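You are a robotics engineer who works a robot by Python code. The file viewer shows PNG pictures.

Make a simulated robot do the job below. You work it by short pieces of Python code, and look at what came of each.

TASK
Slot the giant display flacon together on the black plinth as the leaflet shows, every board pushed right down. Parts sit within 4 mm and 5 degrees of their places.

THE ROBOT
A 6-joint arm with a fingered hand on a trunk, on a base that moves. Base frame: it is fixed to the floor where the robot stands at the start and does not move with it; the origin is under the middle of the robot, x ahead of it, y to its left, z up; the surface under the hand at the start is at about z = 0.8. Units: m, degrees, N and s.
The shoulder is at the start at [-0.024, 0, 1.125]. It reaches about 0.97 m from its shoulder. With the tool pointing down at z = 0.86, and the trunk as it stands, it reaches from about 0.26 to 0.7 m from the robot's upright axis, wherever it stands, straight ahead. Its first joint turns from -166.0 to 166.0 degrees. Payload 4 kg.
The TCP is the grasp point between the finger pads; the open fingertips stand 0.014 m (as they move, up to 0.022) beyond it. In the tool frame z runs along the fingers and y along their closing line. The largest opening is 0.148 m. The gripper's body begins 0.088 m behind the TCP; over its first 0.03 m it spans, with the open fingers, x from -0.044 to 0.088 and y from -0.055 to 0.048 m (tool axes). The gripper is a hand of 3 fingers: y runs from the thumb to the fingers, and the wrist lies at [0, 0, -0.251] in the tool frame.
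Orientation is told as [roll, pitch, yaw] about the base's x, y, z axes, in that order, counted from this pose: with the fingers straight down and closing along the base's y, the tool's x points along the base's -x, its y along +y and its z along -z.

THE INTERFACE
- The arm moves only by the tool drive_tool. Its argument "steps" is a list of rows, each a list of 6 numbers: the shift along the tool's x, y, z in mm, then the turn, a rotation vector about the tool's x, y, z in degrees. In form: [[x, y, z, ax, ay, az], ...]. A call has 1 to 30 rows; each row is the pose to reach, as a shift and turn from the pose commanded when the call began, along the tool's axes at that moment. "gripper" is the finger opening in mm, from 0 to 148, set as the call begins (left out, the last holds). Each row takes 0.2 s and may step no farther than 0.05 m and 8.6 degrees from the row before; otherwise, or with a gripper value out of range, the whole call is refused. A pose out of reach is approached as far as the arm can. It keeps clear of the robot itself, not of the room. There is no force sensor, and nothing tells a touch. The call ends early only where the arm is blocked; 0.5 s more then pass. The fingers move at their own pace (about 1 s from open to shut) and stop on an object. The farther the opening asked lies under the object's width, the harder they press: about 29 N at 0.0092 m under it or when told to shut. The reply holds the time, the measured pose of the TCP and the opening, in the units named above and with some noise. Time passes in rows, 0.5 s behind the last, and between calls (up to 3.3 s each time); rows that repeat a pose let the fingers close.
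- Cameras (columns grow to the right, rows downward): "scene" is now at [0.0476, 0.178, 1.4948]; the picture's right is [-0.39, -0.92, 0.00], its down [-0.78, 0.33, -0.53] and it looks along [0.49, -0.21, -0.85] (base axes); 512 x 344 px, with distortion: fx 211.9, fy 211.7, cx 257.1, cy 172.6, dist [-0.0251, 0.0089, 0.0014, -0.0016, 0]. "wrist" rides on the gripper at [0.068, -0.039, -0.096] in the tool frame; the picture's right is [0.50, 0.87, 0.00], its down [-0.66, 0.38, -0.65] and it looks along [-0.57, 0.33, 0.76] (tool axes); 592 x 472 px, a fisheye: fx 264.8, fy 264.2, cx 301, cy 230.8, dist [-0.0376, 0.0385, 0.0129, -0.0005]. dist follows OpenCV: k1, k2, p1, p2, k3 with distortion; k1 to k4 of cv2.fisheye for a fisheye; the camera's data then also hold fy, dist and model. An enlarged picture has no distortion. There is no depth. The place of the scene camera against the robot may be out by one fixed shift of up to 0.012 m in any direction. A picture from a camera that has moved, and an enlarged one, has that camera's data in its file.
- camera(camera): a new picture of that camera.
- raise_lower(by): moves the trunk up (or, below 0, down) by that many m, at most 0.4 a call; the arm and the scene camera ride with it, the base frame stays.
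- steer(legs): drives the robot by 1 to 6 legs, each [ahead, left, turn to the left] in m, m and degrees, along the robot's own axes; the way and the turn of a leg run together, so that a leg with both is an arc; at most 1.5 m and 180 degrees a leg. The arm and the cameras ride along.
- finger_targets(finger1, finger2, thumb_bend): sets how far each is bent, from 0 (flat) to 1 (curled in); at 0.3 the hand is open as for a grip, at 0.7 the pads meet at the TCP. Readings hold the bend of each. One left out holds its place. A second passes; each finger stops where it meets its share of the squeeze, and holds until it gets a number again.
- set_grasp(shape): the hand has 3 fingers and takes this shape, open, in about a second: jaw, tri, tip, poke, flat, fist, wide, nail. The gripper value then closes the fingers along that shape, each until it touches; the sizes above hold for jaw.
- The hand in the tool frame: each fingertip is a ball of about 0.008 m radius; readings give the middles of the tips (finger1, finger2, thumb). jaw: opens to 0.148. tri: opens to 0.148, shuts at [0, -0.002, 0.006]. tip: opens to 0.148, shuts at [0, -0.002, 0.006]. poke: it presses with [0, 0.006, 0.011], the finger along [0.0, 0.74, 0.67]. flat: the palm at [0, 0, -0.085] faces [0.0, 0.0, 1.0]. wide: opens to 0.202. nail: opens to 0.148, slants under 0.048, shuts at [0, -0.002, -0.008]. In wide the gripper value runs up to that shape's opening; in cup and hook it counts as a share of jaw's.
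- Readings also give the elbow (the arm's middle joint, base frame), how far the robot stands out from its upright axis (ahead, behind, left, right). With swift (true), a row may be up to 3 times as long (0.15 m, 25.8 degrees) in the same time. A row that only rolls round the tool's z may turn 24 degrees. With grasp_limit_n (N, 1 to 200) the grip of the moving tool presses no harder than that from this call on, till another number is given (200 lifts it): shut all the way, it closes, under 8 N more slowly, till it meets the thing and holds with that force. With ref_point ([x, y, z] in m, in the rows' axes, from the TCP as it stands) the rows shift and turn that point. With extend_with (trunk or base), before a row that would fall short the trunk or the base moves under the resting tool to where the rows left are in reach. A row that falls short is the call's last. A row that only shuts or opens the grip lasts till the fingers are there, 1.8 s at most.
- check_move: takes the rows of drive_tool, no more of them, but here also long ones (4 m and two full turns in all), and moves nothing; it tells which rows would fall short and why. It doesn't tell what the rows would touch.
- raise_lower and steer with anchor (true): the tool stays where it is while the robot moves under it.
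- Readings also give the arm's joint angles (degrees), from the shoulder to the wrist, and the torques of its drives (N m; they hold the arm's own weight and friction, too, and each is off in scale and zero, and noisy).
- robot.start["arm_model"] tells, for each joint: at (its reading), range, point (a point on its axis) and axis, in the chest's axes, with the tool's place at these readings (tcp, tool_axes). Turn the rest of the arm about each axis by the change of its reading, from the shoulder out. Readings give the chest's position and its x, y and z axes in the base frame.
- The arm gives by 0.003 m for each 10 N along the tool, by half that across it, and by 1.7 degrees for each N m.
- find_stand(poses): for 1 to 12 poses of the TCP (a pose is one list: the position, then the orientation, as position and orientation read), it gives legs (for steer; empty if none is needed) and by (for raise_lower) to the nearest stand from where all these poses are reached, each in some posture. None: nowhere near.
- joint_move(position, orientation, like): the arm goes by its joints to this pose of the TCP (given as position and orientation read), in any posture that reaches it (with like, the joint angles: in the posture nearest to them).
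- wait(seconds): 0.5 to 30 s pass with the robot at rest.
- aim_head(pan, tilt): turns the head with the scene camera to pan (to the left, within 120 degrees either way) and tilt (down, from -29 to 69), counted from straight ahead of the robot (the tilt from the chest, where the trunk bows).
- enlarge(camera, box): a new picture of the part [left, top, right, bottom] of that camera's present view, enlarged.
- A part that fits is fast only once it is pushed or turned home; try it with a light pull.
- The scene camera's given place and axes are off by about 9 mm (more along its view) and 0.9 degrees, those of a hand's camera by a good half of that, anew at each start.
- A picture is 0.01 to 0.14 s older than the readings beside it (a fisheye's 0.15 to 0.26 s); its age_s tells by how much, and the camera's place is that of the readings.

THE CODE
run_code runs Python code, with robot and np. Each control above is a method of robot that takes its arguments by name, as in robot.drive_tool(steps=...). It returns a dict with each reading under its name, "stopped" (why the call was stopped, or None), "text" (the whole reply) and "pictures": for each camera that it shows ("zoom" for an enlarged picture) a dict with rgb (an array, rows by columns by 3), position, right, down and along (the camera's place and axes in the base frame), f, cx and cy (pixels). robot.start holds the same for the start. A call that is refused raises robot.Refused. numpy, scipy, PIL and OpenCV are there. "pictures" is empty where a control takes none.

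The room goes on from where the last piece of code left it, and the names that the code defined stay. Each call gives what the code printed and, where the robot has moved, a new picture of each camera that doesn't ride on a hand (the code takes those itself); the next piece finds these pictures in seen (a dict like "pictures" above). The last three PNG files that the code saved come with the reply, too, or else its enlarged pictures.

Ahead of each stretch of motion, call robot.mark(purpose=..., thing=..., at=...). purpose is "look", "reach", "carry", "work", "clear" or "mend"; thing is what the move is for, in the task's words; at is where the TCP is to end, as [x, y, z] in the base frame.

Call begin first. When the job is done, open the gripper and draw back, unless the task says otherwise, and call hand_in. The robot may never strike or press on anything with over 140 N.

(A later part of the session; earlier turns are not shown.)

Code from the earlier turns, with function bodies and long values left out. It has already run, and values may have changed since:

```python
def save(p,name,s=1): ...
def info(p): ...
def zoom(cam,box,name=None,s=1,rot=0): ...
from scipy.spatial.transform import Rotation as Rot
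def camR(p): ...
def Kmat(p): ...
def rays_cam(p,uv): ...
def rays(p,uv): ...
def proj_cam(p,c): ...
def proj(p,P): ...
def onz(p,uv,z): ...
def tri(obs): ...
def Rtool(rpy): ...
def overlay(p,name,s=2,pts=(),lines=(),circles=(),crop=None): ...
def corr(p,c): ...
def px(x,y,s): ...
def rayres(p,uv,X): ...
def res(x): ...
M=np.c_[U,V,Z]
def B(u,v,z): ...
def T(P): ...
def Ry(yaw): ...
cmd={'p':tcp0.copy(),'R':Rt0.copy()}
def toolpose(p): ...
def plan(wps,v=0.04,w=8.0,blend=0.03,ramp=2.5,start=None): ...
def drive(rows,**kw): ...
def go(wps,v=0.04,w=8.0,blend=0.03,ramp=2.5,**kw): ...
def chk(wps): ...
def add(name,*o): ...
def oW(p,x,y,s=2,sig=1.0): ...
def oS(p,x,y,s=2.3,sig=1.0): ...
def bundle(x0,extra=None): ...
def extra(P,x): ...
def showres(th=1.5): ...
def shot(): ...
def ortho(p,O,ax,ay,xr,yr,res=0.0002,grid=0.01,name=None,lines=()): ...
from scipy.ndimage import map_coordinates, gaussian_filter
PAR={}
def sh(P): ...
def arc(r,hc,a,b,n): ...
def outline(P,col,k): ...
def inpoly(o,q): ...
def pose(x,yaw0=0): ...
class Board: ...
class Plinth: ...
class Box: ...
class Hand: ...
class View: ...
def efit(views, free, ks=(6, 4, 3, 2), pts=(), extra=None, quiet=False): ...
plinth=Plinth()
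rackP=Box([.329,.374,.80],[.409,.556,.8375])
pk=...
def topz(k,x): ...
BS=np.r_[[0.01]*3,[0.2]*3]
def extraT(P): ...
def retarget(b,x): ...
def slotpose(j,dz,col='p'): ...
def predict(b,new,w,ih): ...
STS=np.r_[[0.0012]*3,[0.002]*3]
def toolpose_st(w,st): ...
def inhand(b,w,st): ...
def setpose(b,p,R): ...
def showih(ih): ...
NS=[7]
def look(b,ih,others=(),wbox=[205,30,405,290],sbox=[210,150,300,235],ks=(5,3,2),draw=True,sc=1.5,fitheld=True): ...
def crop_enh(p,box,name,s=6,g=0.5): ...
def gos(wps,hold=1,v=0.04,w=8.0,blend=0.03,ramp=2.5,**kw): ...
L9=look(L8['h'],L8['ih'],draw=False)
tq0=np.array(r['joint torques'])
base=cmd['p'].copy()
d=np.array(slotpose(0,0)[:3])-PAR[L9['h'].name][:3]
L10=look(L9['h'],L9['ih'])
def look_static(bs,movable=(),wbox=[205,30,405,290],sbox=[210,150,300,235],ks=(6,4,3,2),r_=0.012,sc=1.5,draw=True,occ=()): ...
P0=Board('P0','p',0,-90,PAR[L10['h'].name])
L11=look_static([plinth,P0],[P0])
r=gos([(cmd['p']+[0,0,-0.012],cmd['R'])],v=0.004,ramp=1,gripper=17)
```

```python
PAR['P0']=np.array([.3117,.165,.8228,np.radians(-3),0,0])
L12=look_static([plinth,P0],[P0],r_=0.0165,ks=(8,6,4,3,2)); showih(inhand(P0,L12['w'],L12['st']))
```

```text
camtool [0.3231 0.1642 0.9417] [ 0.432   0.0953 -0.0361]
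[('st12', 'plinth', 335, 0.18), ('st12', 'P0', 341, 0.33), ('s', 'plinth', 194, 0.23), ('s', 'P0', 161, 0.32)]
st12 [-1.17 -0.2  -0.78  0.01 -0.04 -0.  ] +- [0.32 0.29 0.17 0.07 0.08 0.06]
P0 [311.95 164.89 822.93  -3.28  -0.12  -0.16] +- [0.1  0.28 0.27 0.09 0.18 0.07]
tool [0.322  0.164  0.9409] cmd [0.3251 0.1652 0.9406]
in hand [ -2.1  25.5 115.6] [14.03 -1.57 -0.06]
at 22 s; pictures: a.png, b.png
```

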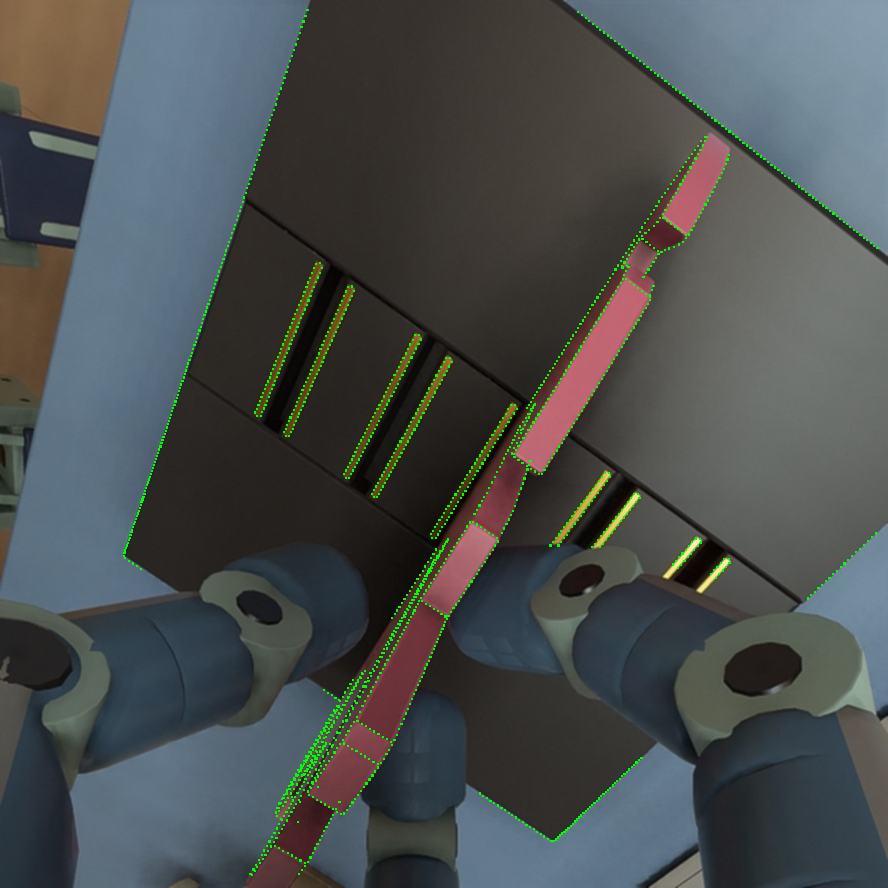

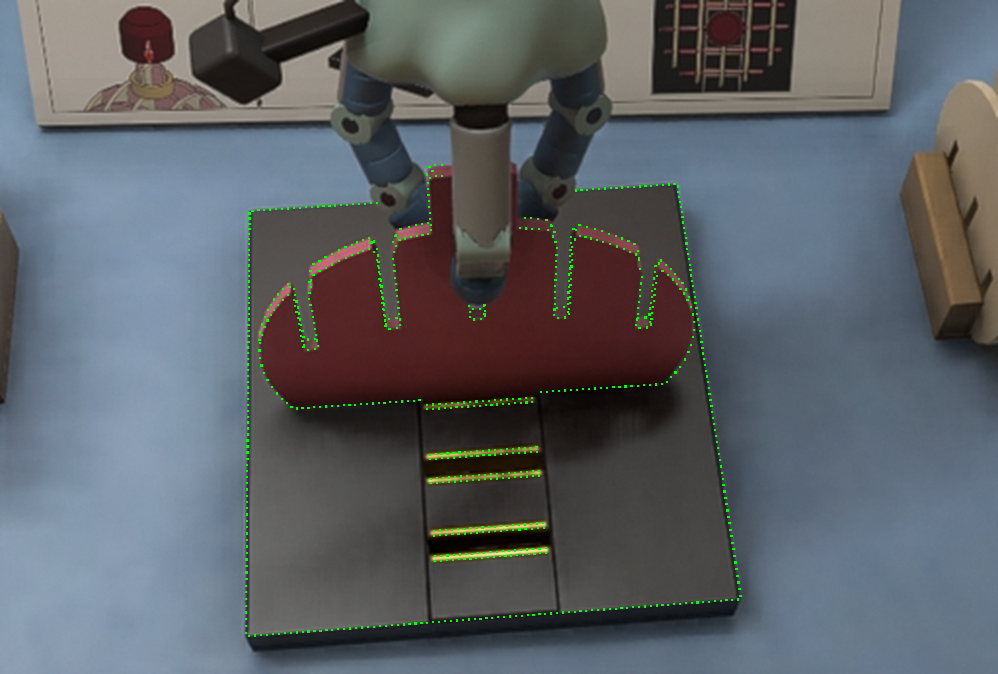

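```python
cw,cs_=L12['vs'][0].cam(PAR),L12['vs'][1].cam(PAR); tp,tR=toolpose_st(L12['w'],L12['st'])
e1=np.array([np.cos(np.radians(30)),np.sin(np.radians(30)),0]); l1=np.array([0.5,-0.866,0])
for a,b in (((763,668),(352,123)),((581,580),(387,199))):
    X,e=tri([(cw,px(*a,1.5)),(cs_,px(*b,1.95))]); x=tR.T@(X-tp); print(x@e1,x@l1,x[2],e)
r=gos([(cmd['p']+M@[-0.0062,0,0],cmd['R'])],v=0.002,ramp=1)
PAR['P0'][3]=0
L13=look_static([plinth,P0],[P0],r_=0.0165,ks=(8,6,4,3,2)); showih(inhand(P0,L13['w'],L13['st']))
```

```text
0.047089289431920166 0.008488731238281715 -0.04151934094305189 [np.float64(0.6), np.float64(0.6)]
0.033171521499246744 0.008946836146873522 -0.011064820867978095 [np.float64(0.1), np.float64(0.1)]
t 23.6 stopped None pos [0.3177 0.1648 0.9402] cmd [0.3189 0.1652 0.9406] ori [-17.2, 1.3, -109.0] w 0.0164 q [-3.2, 21.1, 0.0, 115.0, 9.2, 52.2, 15.4] tq [0.13, -15.22, 0.65, -4.65, 0.16, 0.36, 0.04]
camtool [0.3174 0.1653 0.9407] [ 0.3757 -0.0129 -0.0891]
[('st13', 'plinth', 327, 0.19), ('st13', 'P0', 209, 0.37), ('s', 'plinth', 192, 0.22), ('s', 'P0', 152, 0.26)]
st13 [-1.02 -0.62 -0.62  0.05  0.01  0.03] +- [0.32 0.27 0.17 0.07 0.08 0.06]
P0 [312.08 165.02 823.06   0.05  -0.1   -0.08] +- [0.22 0.27 0.29 0.11 0.16 0.1 ]
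tool [0.3164 0.1648 0.94  ] cmd [0.3189 0.1652 0.9406]
in hand [ -2.8  30.6 113. ] [17.28 -1.59  0.08]
at 24 s; pictures: scene, a.png, b.png
```

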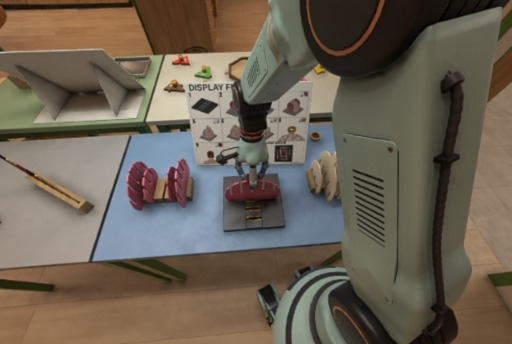

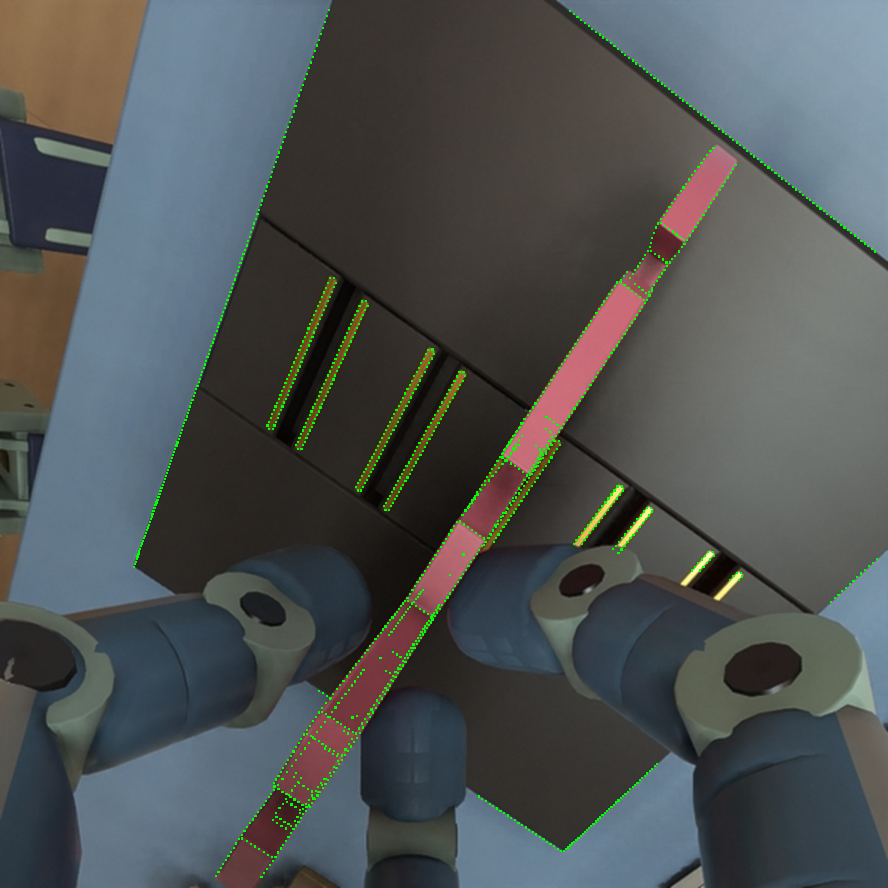

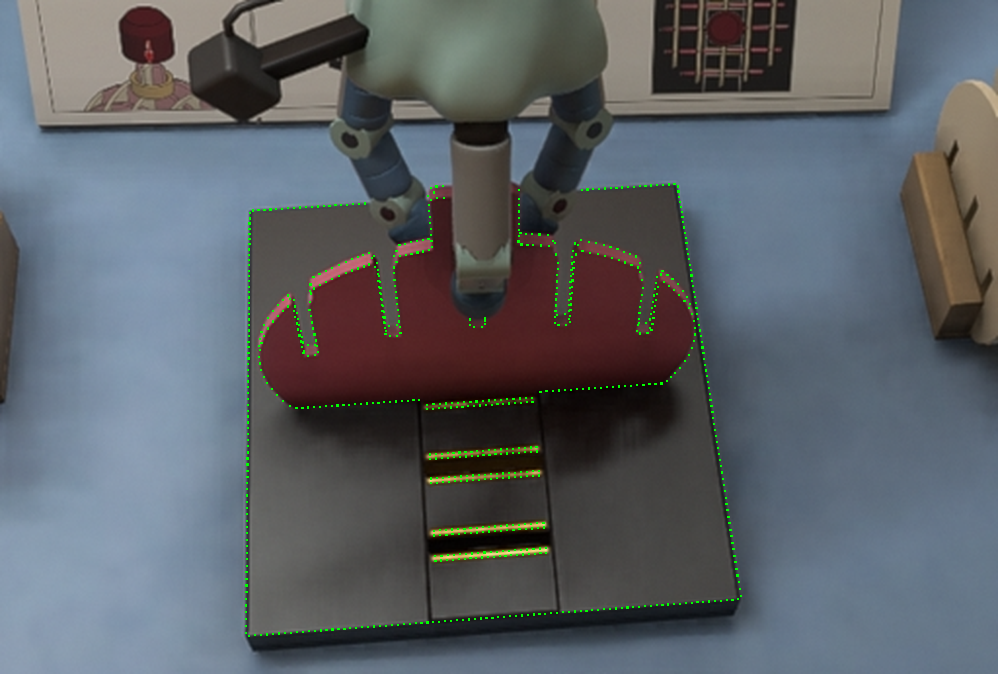

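```python
PAR['P0']=np.array([.312,.165,.8228,0,0,-0.001])
pmR,psR,pN,psL,pmL=pk
def grasp_pose(b,zb,yaw=0,xb=0,yoff=0.0033,up=0):
    p,R=b.pose(PAR); a=np.degrees(PAR[b.name][5]); Rt=Ry(yaw+a)
    return p+R@[xb,0,zb]+Rt@[0,yoff,-0.006]+[0,0,up],Rt
g=grasp_pose(pmR,0.106)
robot.mark(purpose='clear',thing='pink neck board',at=(cmd['p']+[0,0,0.08]).tolist())
c=cmd['p'].copy(); Rc=cmd['R'].copy()
rows=plan([(c+M@[0.001,0,0.092],Rc),(B(.36,.36,1.02),Ry(-10)),(g[0]+M@[0.001,0.003,0.04],g[1])],v=0.035,w=8,blend=0.025,ramp=3)
robot.mark(purpose='reach',thing='middle-sized pink board',at=g[0].tolist())
r=drive(np.vstack([rows,rows[-1:]]),gripper=28); print(r['fingertips'],r['bend'])
L14=look_static([pmR,psR,psL,pmL],[],wbox=[170,10,430,250],sbox=None,r_=0.022,occ=[rackP])
```

```text
t 27.6 stopped None pos [0.3741 0.4015 0.9719] cmd [0.3729 0.3998 0.9723] ori [0.0, 0.2, -18.8] w 0.0265 q [-27.9, 32.5, 0.0, 86.1, -4.2, 54.9, -41.1] tq [-1.0, -20.36, 0.57, -5.87, 0.07, -0.08, 0.07]
[[0.0192, 0.0111, 0.0055], [-0.019, 0.0112, 0.0054], [-0.0001, -0.022, 0.0053]] [0.62, 0.63, 0.63]
camtool [0.3723 0.3995 0.9718] [ 0.021   0.3639 -0.1146]
[('st14', 'pmR', 158, 0.27), ('st14', 'psR', 96, 0.29), ('st14', 'psL', 64, 0.28), ('st14', 'pmL', 34, 0.33)]
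st14 [ 0.43  0.3   0.59 -0.02 -0.02 -0.05] +- [0.31 0.19 0.26 0.06 0.09 0.05]
tool [0.3728 0.3997 0.9724] cmd [0.3729 0.3998 0.9723]
at 28 s; pictures: scene, a.png
```

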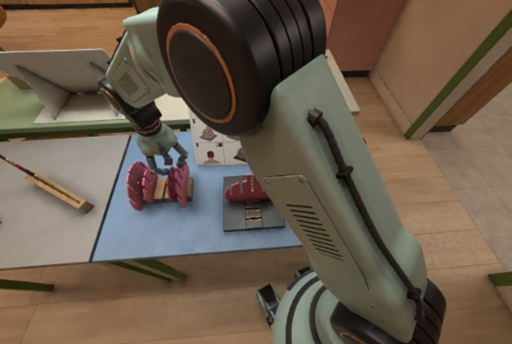

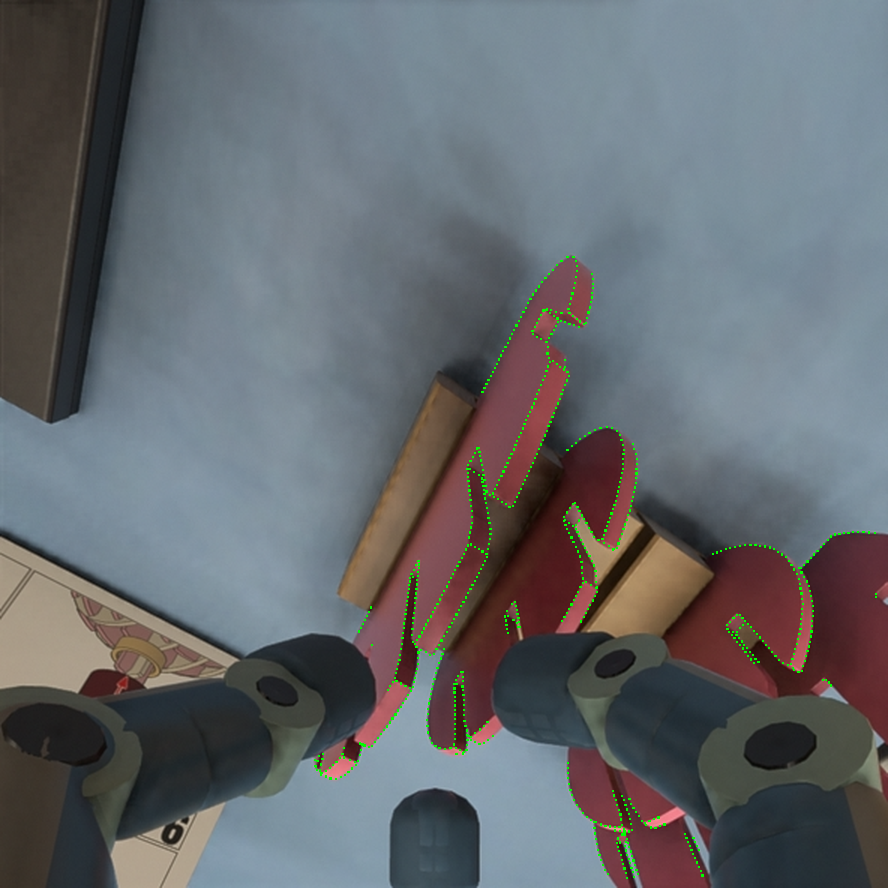

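```python
def off(L): return cmd['p']-toolpose_st(L['w'],L['st'])[0]
o=off(L14)
r=gos([(g[0]+o+M@[0,0.001,0.015],g[1]),(g[0]+o,g[1])],hold=0,v=0.015,blend=0.01,ramp=2)
r=drive([[0]*6],gripper=8); print(r['fingertips'],r['bend'])
def tips_overlay(L,r,name='c.png',box=[235,140,365,270],s=1.5):
    z=zoom('wrist',box); v=View(z,'w',L['st'],L['vs'][0].bodies,[]); tp,tR=toolpose_st(L['w'],L['st']); tw=tp+np.array(r['fingertips'])@tR.T
    overlay(v.cam(PAR),name,s,pts=tw,circles=[(t,0.008) for t in tw])
pmR0=PAR['pmR'].copy()
L15=look_static([pmR,psR,psL,pmL],[pmR],wbox=[190,0,440,290],sbox=None,r_=0.012,occ=[rackP],draw=False)
showih(inhand(pmR,L15['w'],L15['st'])); tips_overlay(L15,r)
```

```text
t 28.8 stopped None pos [0.3706 0.3966 0.9325] cmd [0.372  0.3968 0.9322] ori [0.0, 0.2, -18.9] w 0.0265 q [-27.5, 34.9, 0.0, 88.9, -4.4, 49.6, -41.0] tq [-1.15, -20.67, 0.4, -5.53, -0.02, -0.13, 0.08]
t 29.9 stopped None pos [0.3707 0.3968 0.9327] cmd [0.372  0.3968 0.9322] ori [0.1, 0.2, -18.8] w 0.0093 q [-27.5, 34.9, 0.0, 88.9, -4.4, 49.6, -41.0] tq [-1.24, -19.86, 0.47, -5.6, 0.03, -0.09, 0.05]
[[0.0072, 0.0057, 0.0039], [-0.0051, 0.0049, 0.0042], [-0.0002, -0.011, 0.0044]] [0.7, 0.71, 0.68]
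camtool [0.37   0.3948 0.9334] [ 0.1481  0.2179 -0.1867]
[('st15', 'pmR', 189, 0.27), ('st15', 'psR', 61, 0.28), ('st15', 'psL', 61, 0.36), ('st15', 'pmL', 61, 0.26)]
st15 [ 0.36  0.57 -0.64 -0.   -0.02 -0.01] +- [0.31 0.29 0.38 0.09 0.09 0.06]
pmR [371.35 393.3  820.66   0.7   -0.41  -0.52] +- [0.3  0.31 0.47 0.14 0.21 0.11]
tool [0.3704 0.3953 0.9328] cmd [0.372  0.3968 0.9322]
in hand [ -1.4  -2.1 112.2] [ 0.63 -0.65 -0.28]
at 30 s; pictures: scene, c.png
```

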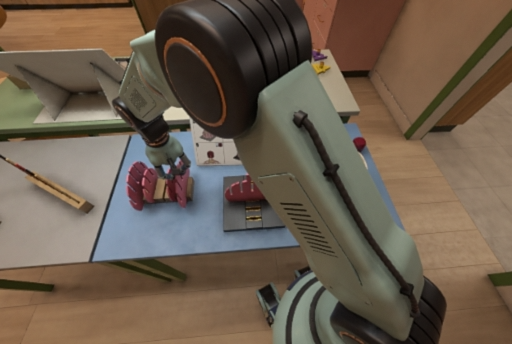

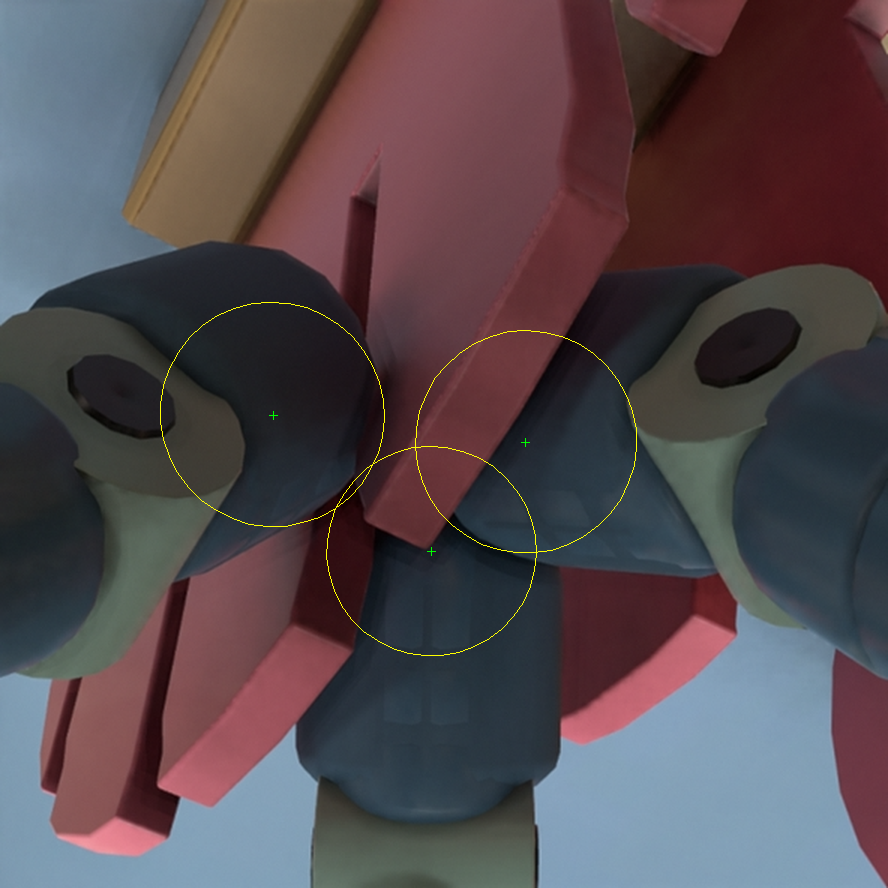

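```python
ih=inhand(pmR,L15['w'],L15['st'])
robot.mark(purpose='carry',thing='middle-sized pink board',at=B(.281,.166,.935).tolist())
c=T(cmd['p'])
r=gos([(B(c[0],c[1],1.075),Ry(0)),(B(.272,.29,1.065),Ry(-82)),(B(.277,.1665,0.968),Ry(-90))],hold=2,v=0.035,w=7.5,blend=0.035,ramp=4)
print(r['fingertips'],r['bend'])
hb=Board('hb','p',1,-90,np.zeros(6))
L16=look(hb,ih,[P0],wbox=[190,10,420,290],ks=(8,6,4,3,2))
```

```text
t 35.4 stopped None pos [0.2757 0.1652 0.9682] cmd [0.277  0.1665 0.968 ] ori [-0.4, 0.1, -108.6] w 0.0091 q [-11.7, 5.2, 0.0, 132.7, -2.3, 34.9, 32.1] tq [-0.35, -10.73, 0.23, -5.01, 0.03, -0.01, 0.04]
[[0.0096, 0.0079, 0.0057], [-0.0081, 0.0058, 0.005], [-0.0002, -0.0125, 0.0062]] [0.69, 0.69, 0.68]
camtool [0.2749 0.1654 0.9684] [0.2762 0.1549 0.06  ]
[('st16', 'plinth', 229, 0.14), ('st16', 'h16', 239, 0.24), ('st16', 'P0', 176, 0.29), ('s', 'plinth', 137, 0.24), ('s', 'h16', 141, 0.41), ('s', 'P0', 64, 0.33)]
h16 [271.86 164.32 854.89   0.63  -0.53  -1.36] +- [0.13 0.19 0.28 0.08 0.14 0.08]
st16 [-0.95 -0.04  0.1  -0.04  0.05  0.08] +- [0.21 0.19 0.13 0.05 0.05 0.05]
in hand [ -1.4  -1.6 113.6] [ 0.91 -0.7  -1.51]
tool [0.274  0.1654 0.9685] cmd [0.277  0.1665 0.968 ]
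at 35 s; pictures: scene, a.png, b.png
```

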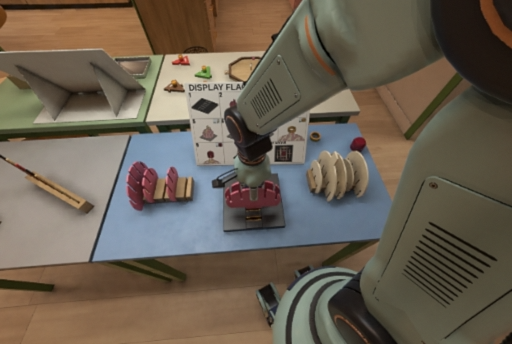

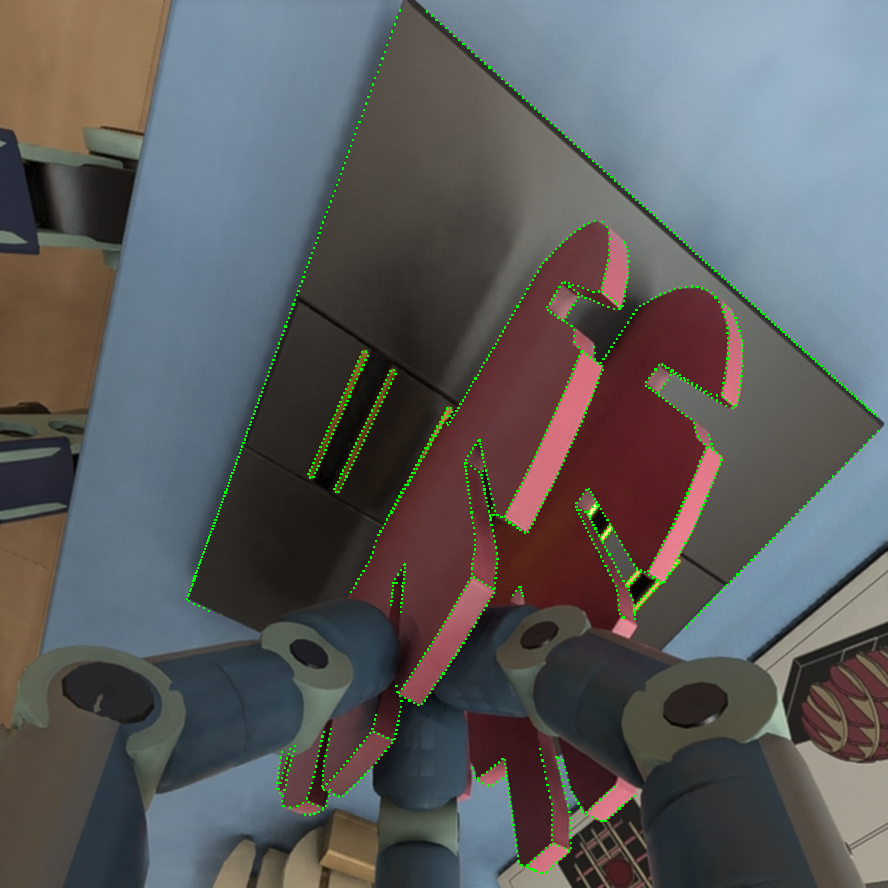

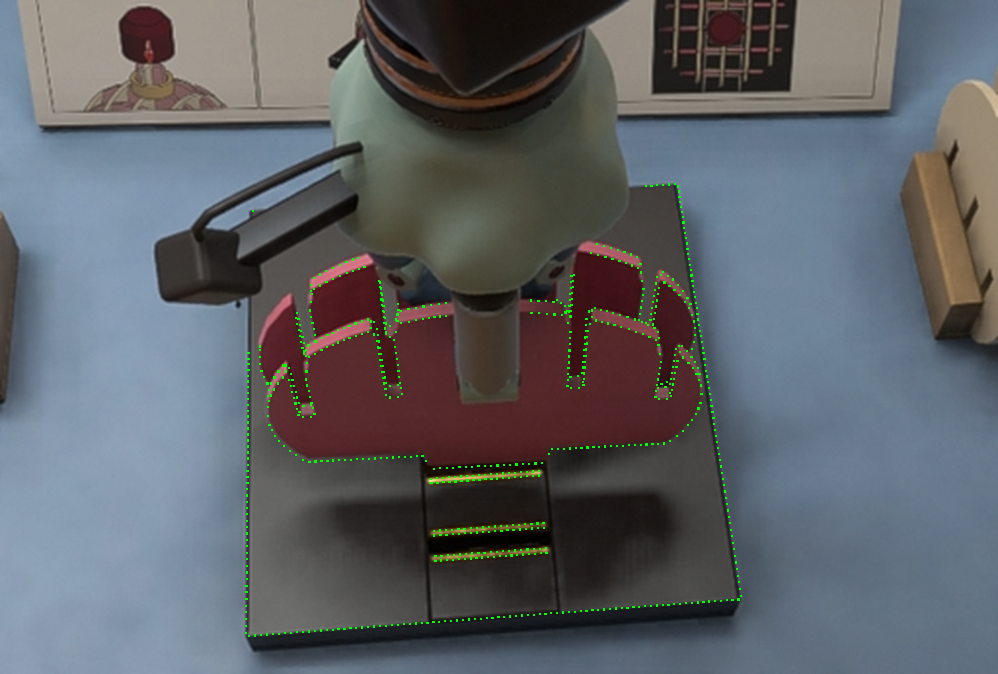

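```python
r=gos([retarget(L16['h'],slotpose(-1,0.018))],hold=1,v=0.008,w=1,ramp=1.5)
L17=look(L16['h'],L16['ih'],[P0],wbox=[190,10,420,290],draw=False)
print('err',np.round((PAR[L17['h'].name]-slotpose(-1,0))*np.r_[[1000]*3,[57.3]*3],2))
```

```text
t 36.9 stopped None pos [0.2836 0.1652 0.9522] cmd [0.2841 0.1666 0.9538] ori [-0.6, 0.5, -107.4] w 0.0093 q [-10.6, 8.1, 0.0, 132.2, -1.2, 32.5, 28.9] tq [-0.16, -11.34, 0.48, -4.57, 0.06, -0.01, -0.01]
camtool [0.2813 0.1654 0.9539] [ 0.0611 -0.0857 -0.208 ]
[('st17', 'plinth', 244, 0.16), ('st17', 'h17', 232, 0.22), ('st17', 'P0', 188, 0.3), ('s', 'plinth', 138, 0.26), ('s', 'h17', 133, 0.65), ('s', 'P0', 60, 0.37)]
h17 [281.23 167.38 838.03   1.6    1.11   1.16] +- [0.13 0.22 0.3  0.08 0.16 0.08]
st17 [-0.16 -0.24 -1.57 -0.03  0.07  0.1 ] +- [0.18 0.17 0.12 0.05 0.05 0.05]
in hand [  1.    1.4 114.3] [ 2.24  0.5  -0.07]
tool [0.2811 0.1652 0.9523] cmd [0.2841 0.1666 0.9538]
err [ 3.49  2.04 15.28  1.6   1.11  1.17]
at 37 s; pictures: scene, 118_zoom.png, 119_zoom.png
```

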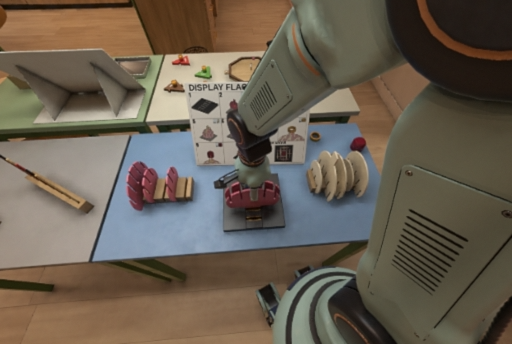

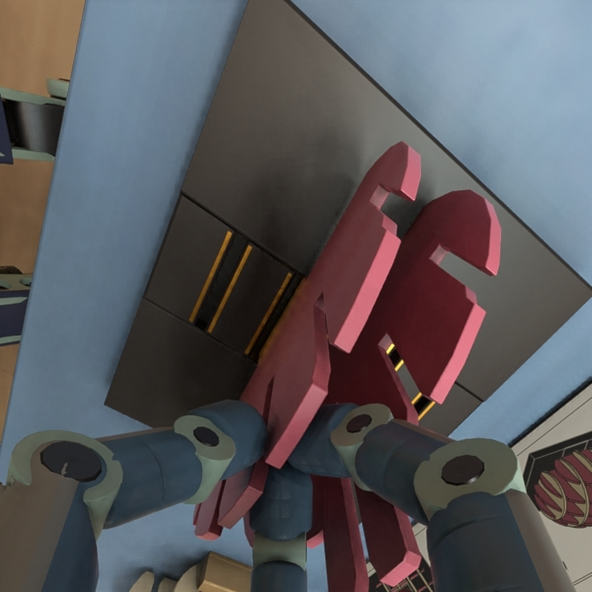

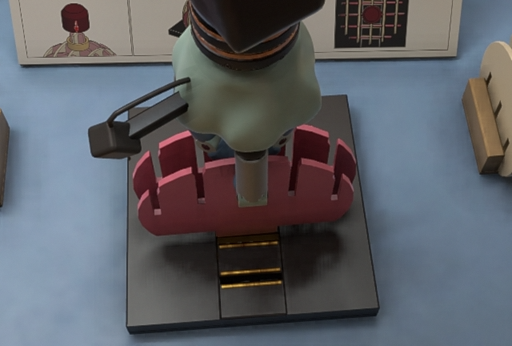

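```python
print(r['fingertips'],r['bend'])
L17['vs'][0].draw('a.png',1.5); L17['vs'][1].draw('b.png',2)
hh=Board('tmp','p',1,-90,PAR['h17'])
efit([View(L17['vs'][1].p,'s',None,[hh],[P0]+L17['vs'][1].occ)],{'tmp':(None,np.r_[[0.002]*3,[0.02]*3])},ks=(4,3,2)); print([v.p['age_s'] for v in L17['vs']])
```

```text
[[0.0079, 0.0056, 0.0036], [-0.007, 0.0058, 0.0037], [-0.0002, -0.0125, 0.0062]] [0.7, 0.7, 0.68]
[('s', 'tmp', 132, 0.26)]
tmp [282.48 166.78 838.05   2.1    0.83   1.21] +- [0.57 0.41 1.25 0.22 0.31 0.21]
[0.181, 0.013]
at 37 s; pictures: a.png, b.png
```

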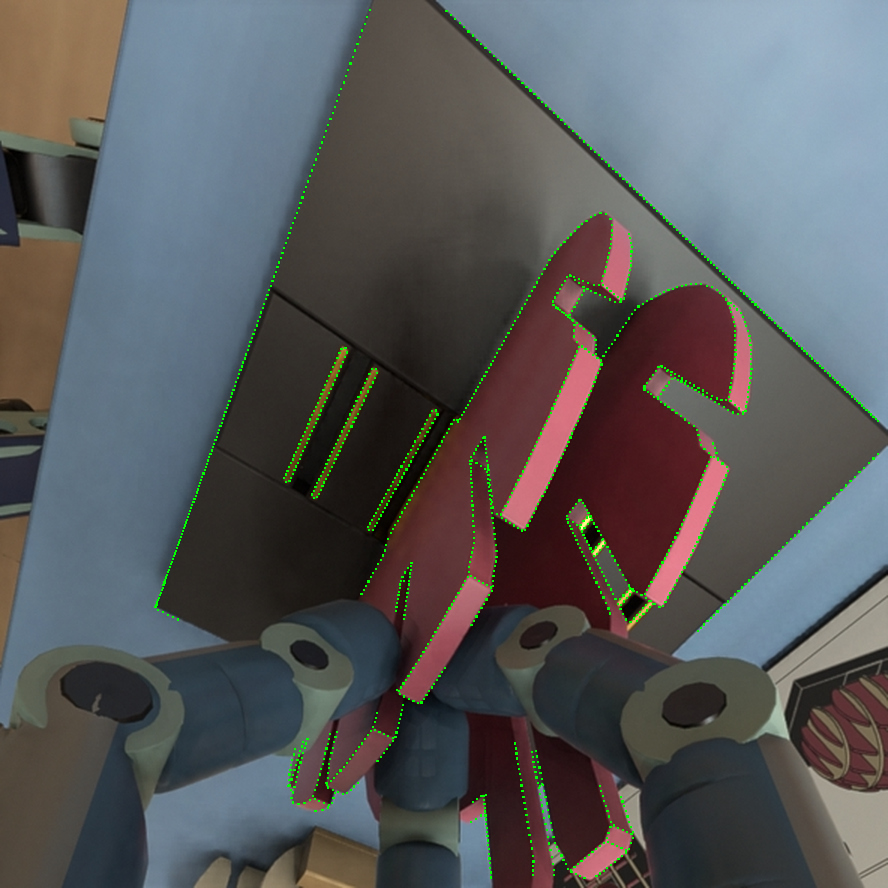

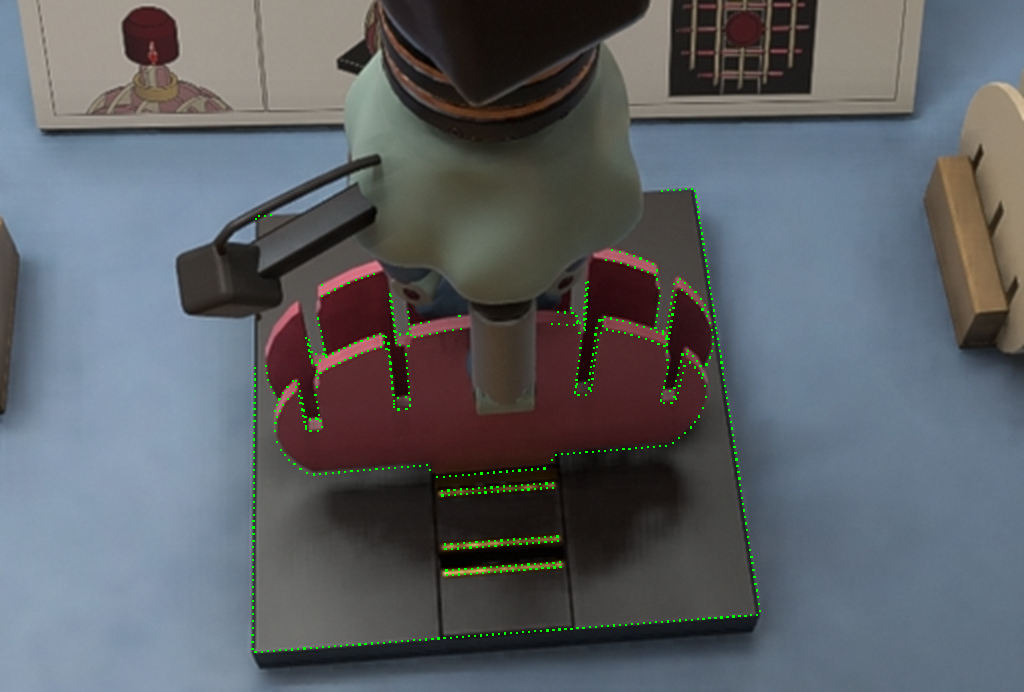

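```python
p_,R_=retarget(L17['h'],slotpose(-1,0.019))
p_=cmd['p']+M@[-0.003,-0.0012,0.0035]
r=gos([(p_,cmd['R'])],hold=5,v=0.004,ramp=1,gripper=4.8); print(r['fingertips'],r['bend'])
def err(L,j,col='p'): print('err',np.round((PAR[L['h'].name]-slotpose(j,0,col))*np.r_[[1000]*3,[57.3]*3],2))
L18=look(L17['h'],L17['ih'],[P0],wbox=[190,10,420,290],ks=(8,6,4,3,2)); err(L18,-1)
```

```text
t 38.9 stopped None pos [0.2801 0.1638 0.9566] cmd [0.2811 0.1654 0.9573] ori [-0.6, 0.5, -107.4] w 0.0039 q [-10.7, 7.2, 0.0, 132.5, -1.2, 33.1, 29.1] tq [0.09, -11.45, 0.51, -4.34, 0.04, 0.0, 0.01]
[[0.0086, 0.0053, 0.0058], [-0.0089, 0.0047, 0.0065], [-0.0006, -0.0108, 0.0061]] [0.69, 0.69, 0.69]
camtool [0.2784 0.1655 0.9573] [ 0.1123 -0.0737 -0.1104]
[('st18', 'plinth', 227, 0.14), ('st18', 'h18', 124, 0.49), ('st18', 'P0', 178, 0.26), ('s', 'plinth', 134, 0.3), ('s', 'h18', 101, 0.77), ('s', 'P0', 62, 0.34)]
h18 [275.1  166.25 839.11  -0.2    0.86   1.95] +- [0.36 0.32 0.48 0.18 0.26 0.15]
st18 [ 0.18 -0.9  -0.46 -0.06  0.04  0.03] +- [0.2  0.19 0.13 0.05 0.05 0.05]
in hand [  0.6  -2.2 117.9] [0.42 0.25 0.68]
tool [0.2786 0.1645 0.9569] cmd [0.2811 0.1654 0.9573]
err [-2.64  0.91 16.36 -0.2   0.86  1.96]
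at 41 s; pictures: scene, a.png, b.png
```

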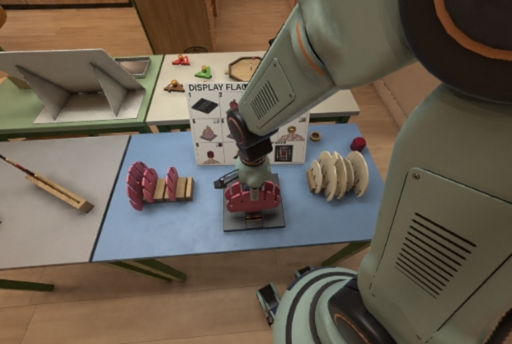

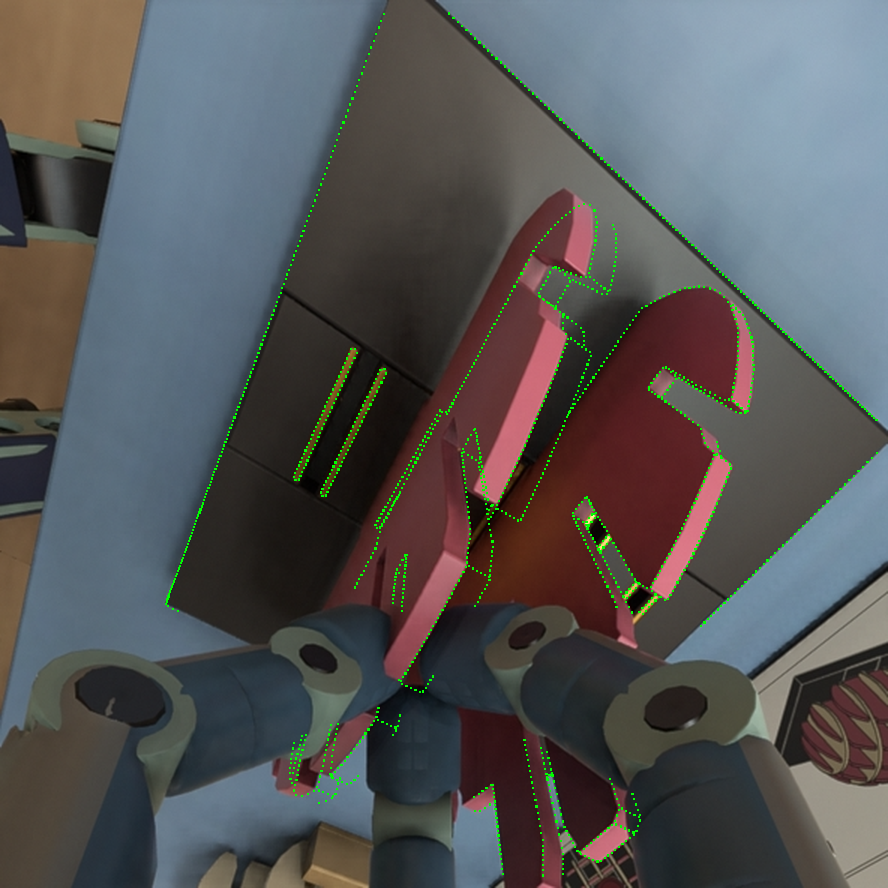

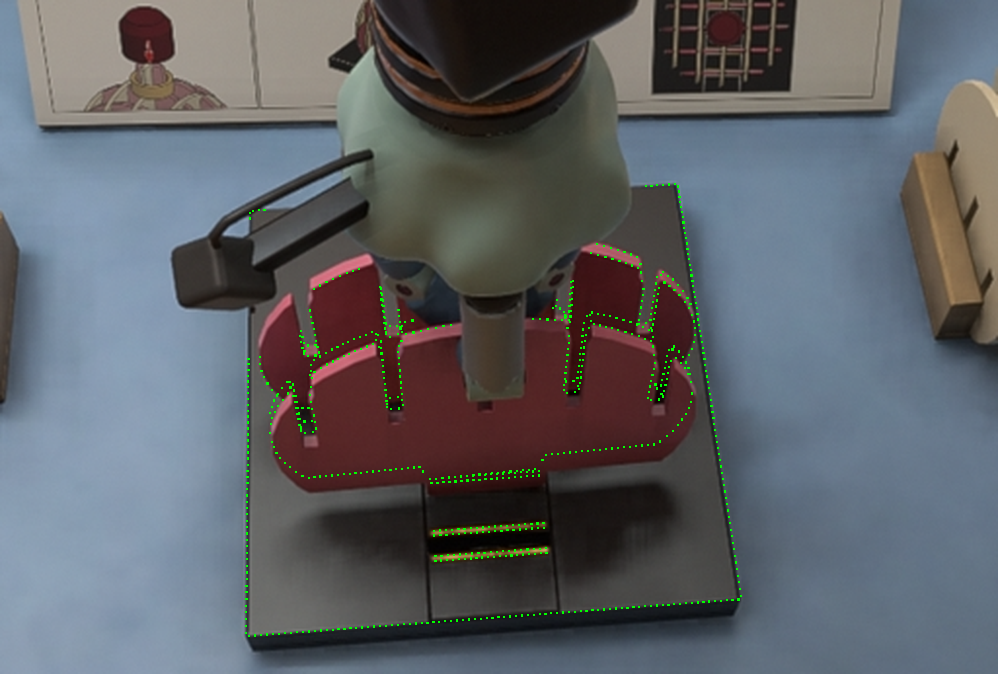

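```python
def coarse(vs,b,sig,n=1500,pivot=0.105,seed=0):
    rng=np.random.default_rng(seed); x0=PAR[b.name].copy(); data=[]
    for v in vs:
        sv=View.__new__(View); sv.__dict__=dict(v.__dict__); sv.bodies=[b]; sv.occ=v.occ+[o for o in v.bodies if o is not b]
        S_=sv.sample(PAR,step=9)
        if not S_: continue
        _,I,TT,uv,nn=S_[0]; A,Bq=b.segs(PAR); p,R=b.pose(PAR); Xl=(A[I]+(Bq-A)[I]*TT[:,None]-p)@R
        G=[]
        for s_ in (3.0,1.5):
            gx=[gaussian_filter(im,s_,order=(0,1)) for im in v.im]; gy=[gaussian_filter(im,s_,order=(1,0)) for im in v.im]; G.append((np.array(gx),np.array(gy)))
        data.append((v.cam(PAR),Xl,nn,G))
    p0,R0_=b.pose(PAR); piv=np.array([0,0,pivot])
    def ps(d):
        R=R0_@Rot.from_rotvec(d[3:]).as_matrix(); return p0+R0_@(piv+d[:3])-R@piv,R
    def score(d,l):
        p,R=ps(d); s=0
        for c,Xl,nn,G in data:
            uv=np.round(proj(c,p+Xl@R.T)).astype(int); gx,gy=G[l]; h,w=gx.shape[1:]; x=np.clip(uv[:,0],0,w-1); y=np.clip(uv[:,1],0,h-1)
            g=np.linalg.norm(gx[:,y,x]*nn[:,0]+gy[:,y,x]*nn[:,1],axis=0); s+=np.sqrt(np.minimum(g,8)).mean()
        return s
    sig=np.array(sig,float)*np.r_[[0.001]*3,[np.pi/180]*3]; mu=np.zeros(6); C=np.diag(sig**2)
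    for it in range(9):
        D=rng.multivariate_normal(mu,C,n if it==0 else 500); sc=np.array([score(d,0 if it<5 else 1) for d in D]); E=D[np.argsort(-sc)[:25]]
        mu=E.mean(0); C=np.cov(E.T)*1.5+np.diag((sig*0.03)**2)
    setpose(b,*ps(mu))
h=L18['h']; coarse(L18['vs'],h,[1.5,2,3,4,1.5,2])
efit(L18['vs'],{h.name:(None,BS),L18['st']:(0,STS)},ks=(5,3,2)); showih(inhand(h,L18['w'],L18['st'])); err(L18,-1)
L18['vs'][0].draw('a.png',1.5); tips_overlay(L18,r)
```

```text
[('st18', 'plinth', 223, 0.13), ('st18', 'h18', 212, 0.21), ('st18', 'P0', 186, 0.24), ('s', 'plinth', 121, 0.27), ('s', 'h18', 143, 0.47), ('s', 'P0', 69, 0.32)]
h18 [268.4  165.25 838.88  -1.15   0.4    1.56] +- [0.13 0.22 0.3  0.08 0.16 0.09]
st18 [ 0.24 -0.96 -0.48 -0.05  0.05  0.03] +- [0.19 0.18 0.13 0.05 0.05 0.05]
in hand [ -0.2  -8.9 118.1] [-0.51 -0.21  0.29]
err [-9.34 -0.08 16.12 -1.15  0.4   1.57]
at 42 s; pictures: a.png, c.png
```

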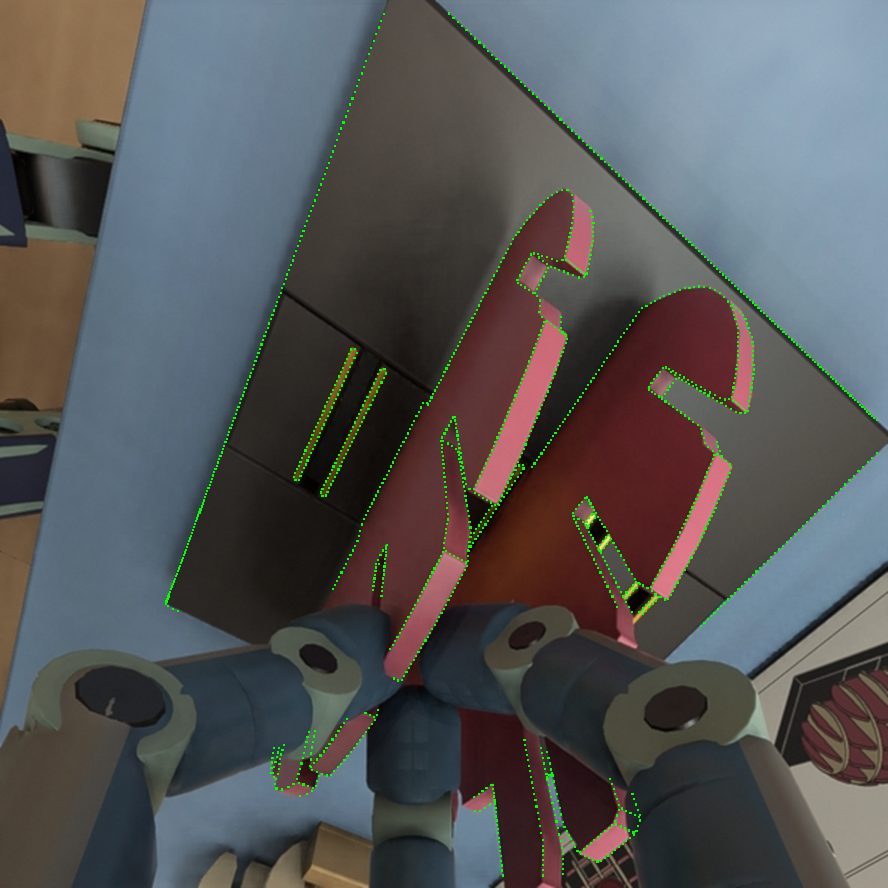

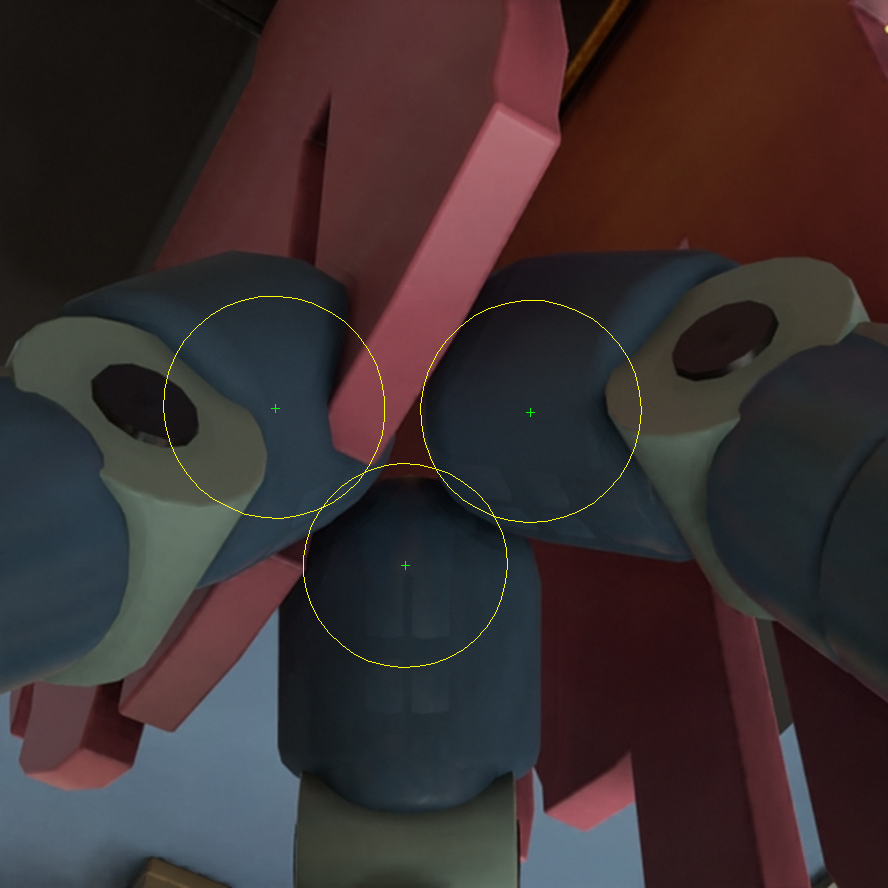

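```python
L19=look(h,inhand(h,L18['w'],L18['st']),[P0],wbox=[190,10,420,290],ks=(6,4,3,2),draw=False); err(L19,-1)
e=PAR[L19['h'].name]-slotpose(-1,0)
if e[2]>0.0146:
    robot.mark(purpose='mend',thing='middle-sized pink board',at=retarget(L19['h'],slotpose(-1,0))[0].tolist())
    r=gos([retarget(L19['h'],slotpose(-1,0.0175))],hold=1,v=0.004,w=0.8,ramp=1.5); print(r['fingertips'],r['bend'])
    L20=look(L19['h'],L19['ih'],[P0],wbox=[190,10,420,290],ks=(6,4,3,2)); err(L20,-1)
else:
    L19['vs'][0].draw('a.png',1.5); L19['vs'][1].draw('b.png',2)
```

```text
camtool [0.2784 0.1655 0.9572] [ 0.1123 -0.0737 -0.1104]
[('st19', 'plinth', 224, 0.14), ('st19', 'h19', 211, 0.23), ('st19', 'P0', 191, 0.26), ('s', 'plinth', 121, 0.26), ('s', 'h19', 140, 0.58), ('s', 'P0', 69, 0.32)]
h19 [268.11 164.56 838.97  -1.26  -0.02   1.33] +- [0.13 0.22 0.3  0.08 0.16 0.09]
st19 [ 0.15 -0.83 -0.49 -0.08  0.03  0.02] +- [0.19 0.18 0.13 0.05 0.05 0.05]
in hand [ -1.   -9.2 118. ] [-0.65 -0.59  0.06]
tool [0.2786 0.1645 0.9568] cmd [0.2811 0.1654 0.9573]
err [-9.63 -0.78 16.21 -1.26 -0.02  1.34]
t 43.2 stopped None pos [0.2886 0.1648 0.9602] cmd [0.2881 0.1659 0.9589] ori [0.6, 0.4, -108.6] w 0.0039 q [-10.8, 7.2, 0.0, 132.0, -2.5, 32.6, 31.5] tq [0.08, -10.95, 0.63, -4.91, -0.03, -0.08, 0.02]
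[[0.0086, 0.0053, 0.0058], [-0.0089, 0.0047, 0.0065], [-0.0007, -0.009, 0.0065]] [0.69, 0.69, 0.69]
camtool [0.2864 0.1657 0.9587] [-0.0072  0.1384  0.0425]
[('st20', 'plinth', 257, 0.17), ('st20', 'h20', 219, 0.2), ('st20', 'P0', 190, 0.31), ('s', 'plinth', 139, 0.25), ('s', 'h20', 140, 0.55), ('s', 'P0', 79, 0.4)]
h20 [275.81 166.32 840.38  -1.5    0.25   0.59] +- [0.13 0.21 0.29 0.08 0.16 0.09]
st20 [-0.52 -0.04 -0.03 -0.03 -0.1  -0.01] +- [0.18 0.17 0.12 0.05 0.04 0.05]
in hand [ -0.3 -11.4 118.3] [-2.11 -0.21  0.54]
tool [0.286  0.1656 0.9587] cmd [0.2881 0.1659 0.9589]
err [-1.93  0.99 17.62 -1.5   0.25  0.6 ]
at 43 s; pictures: scene, a.png, b.png
```

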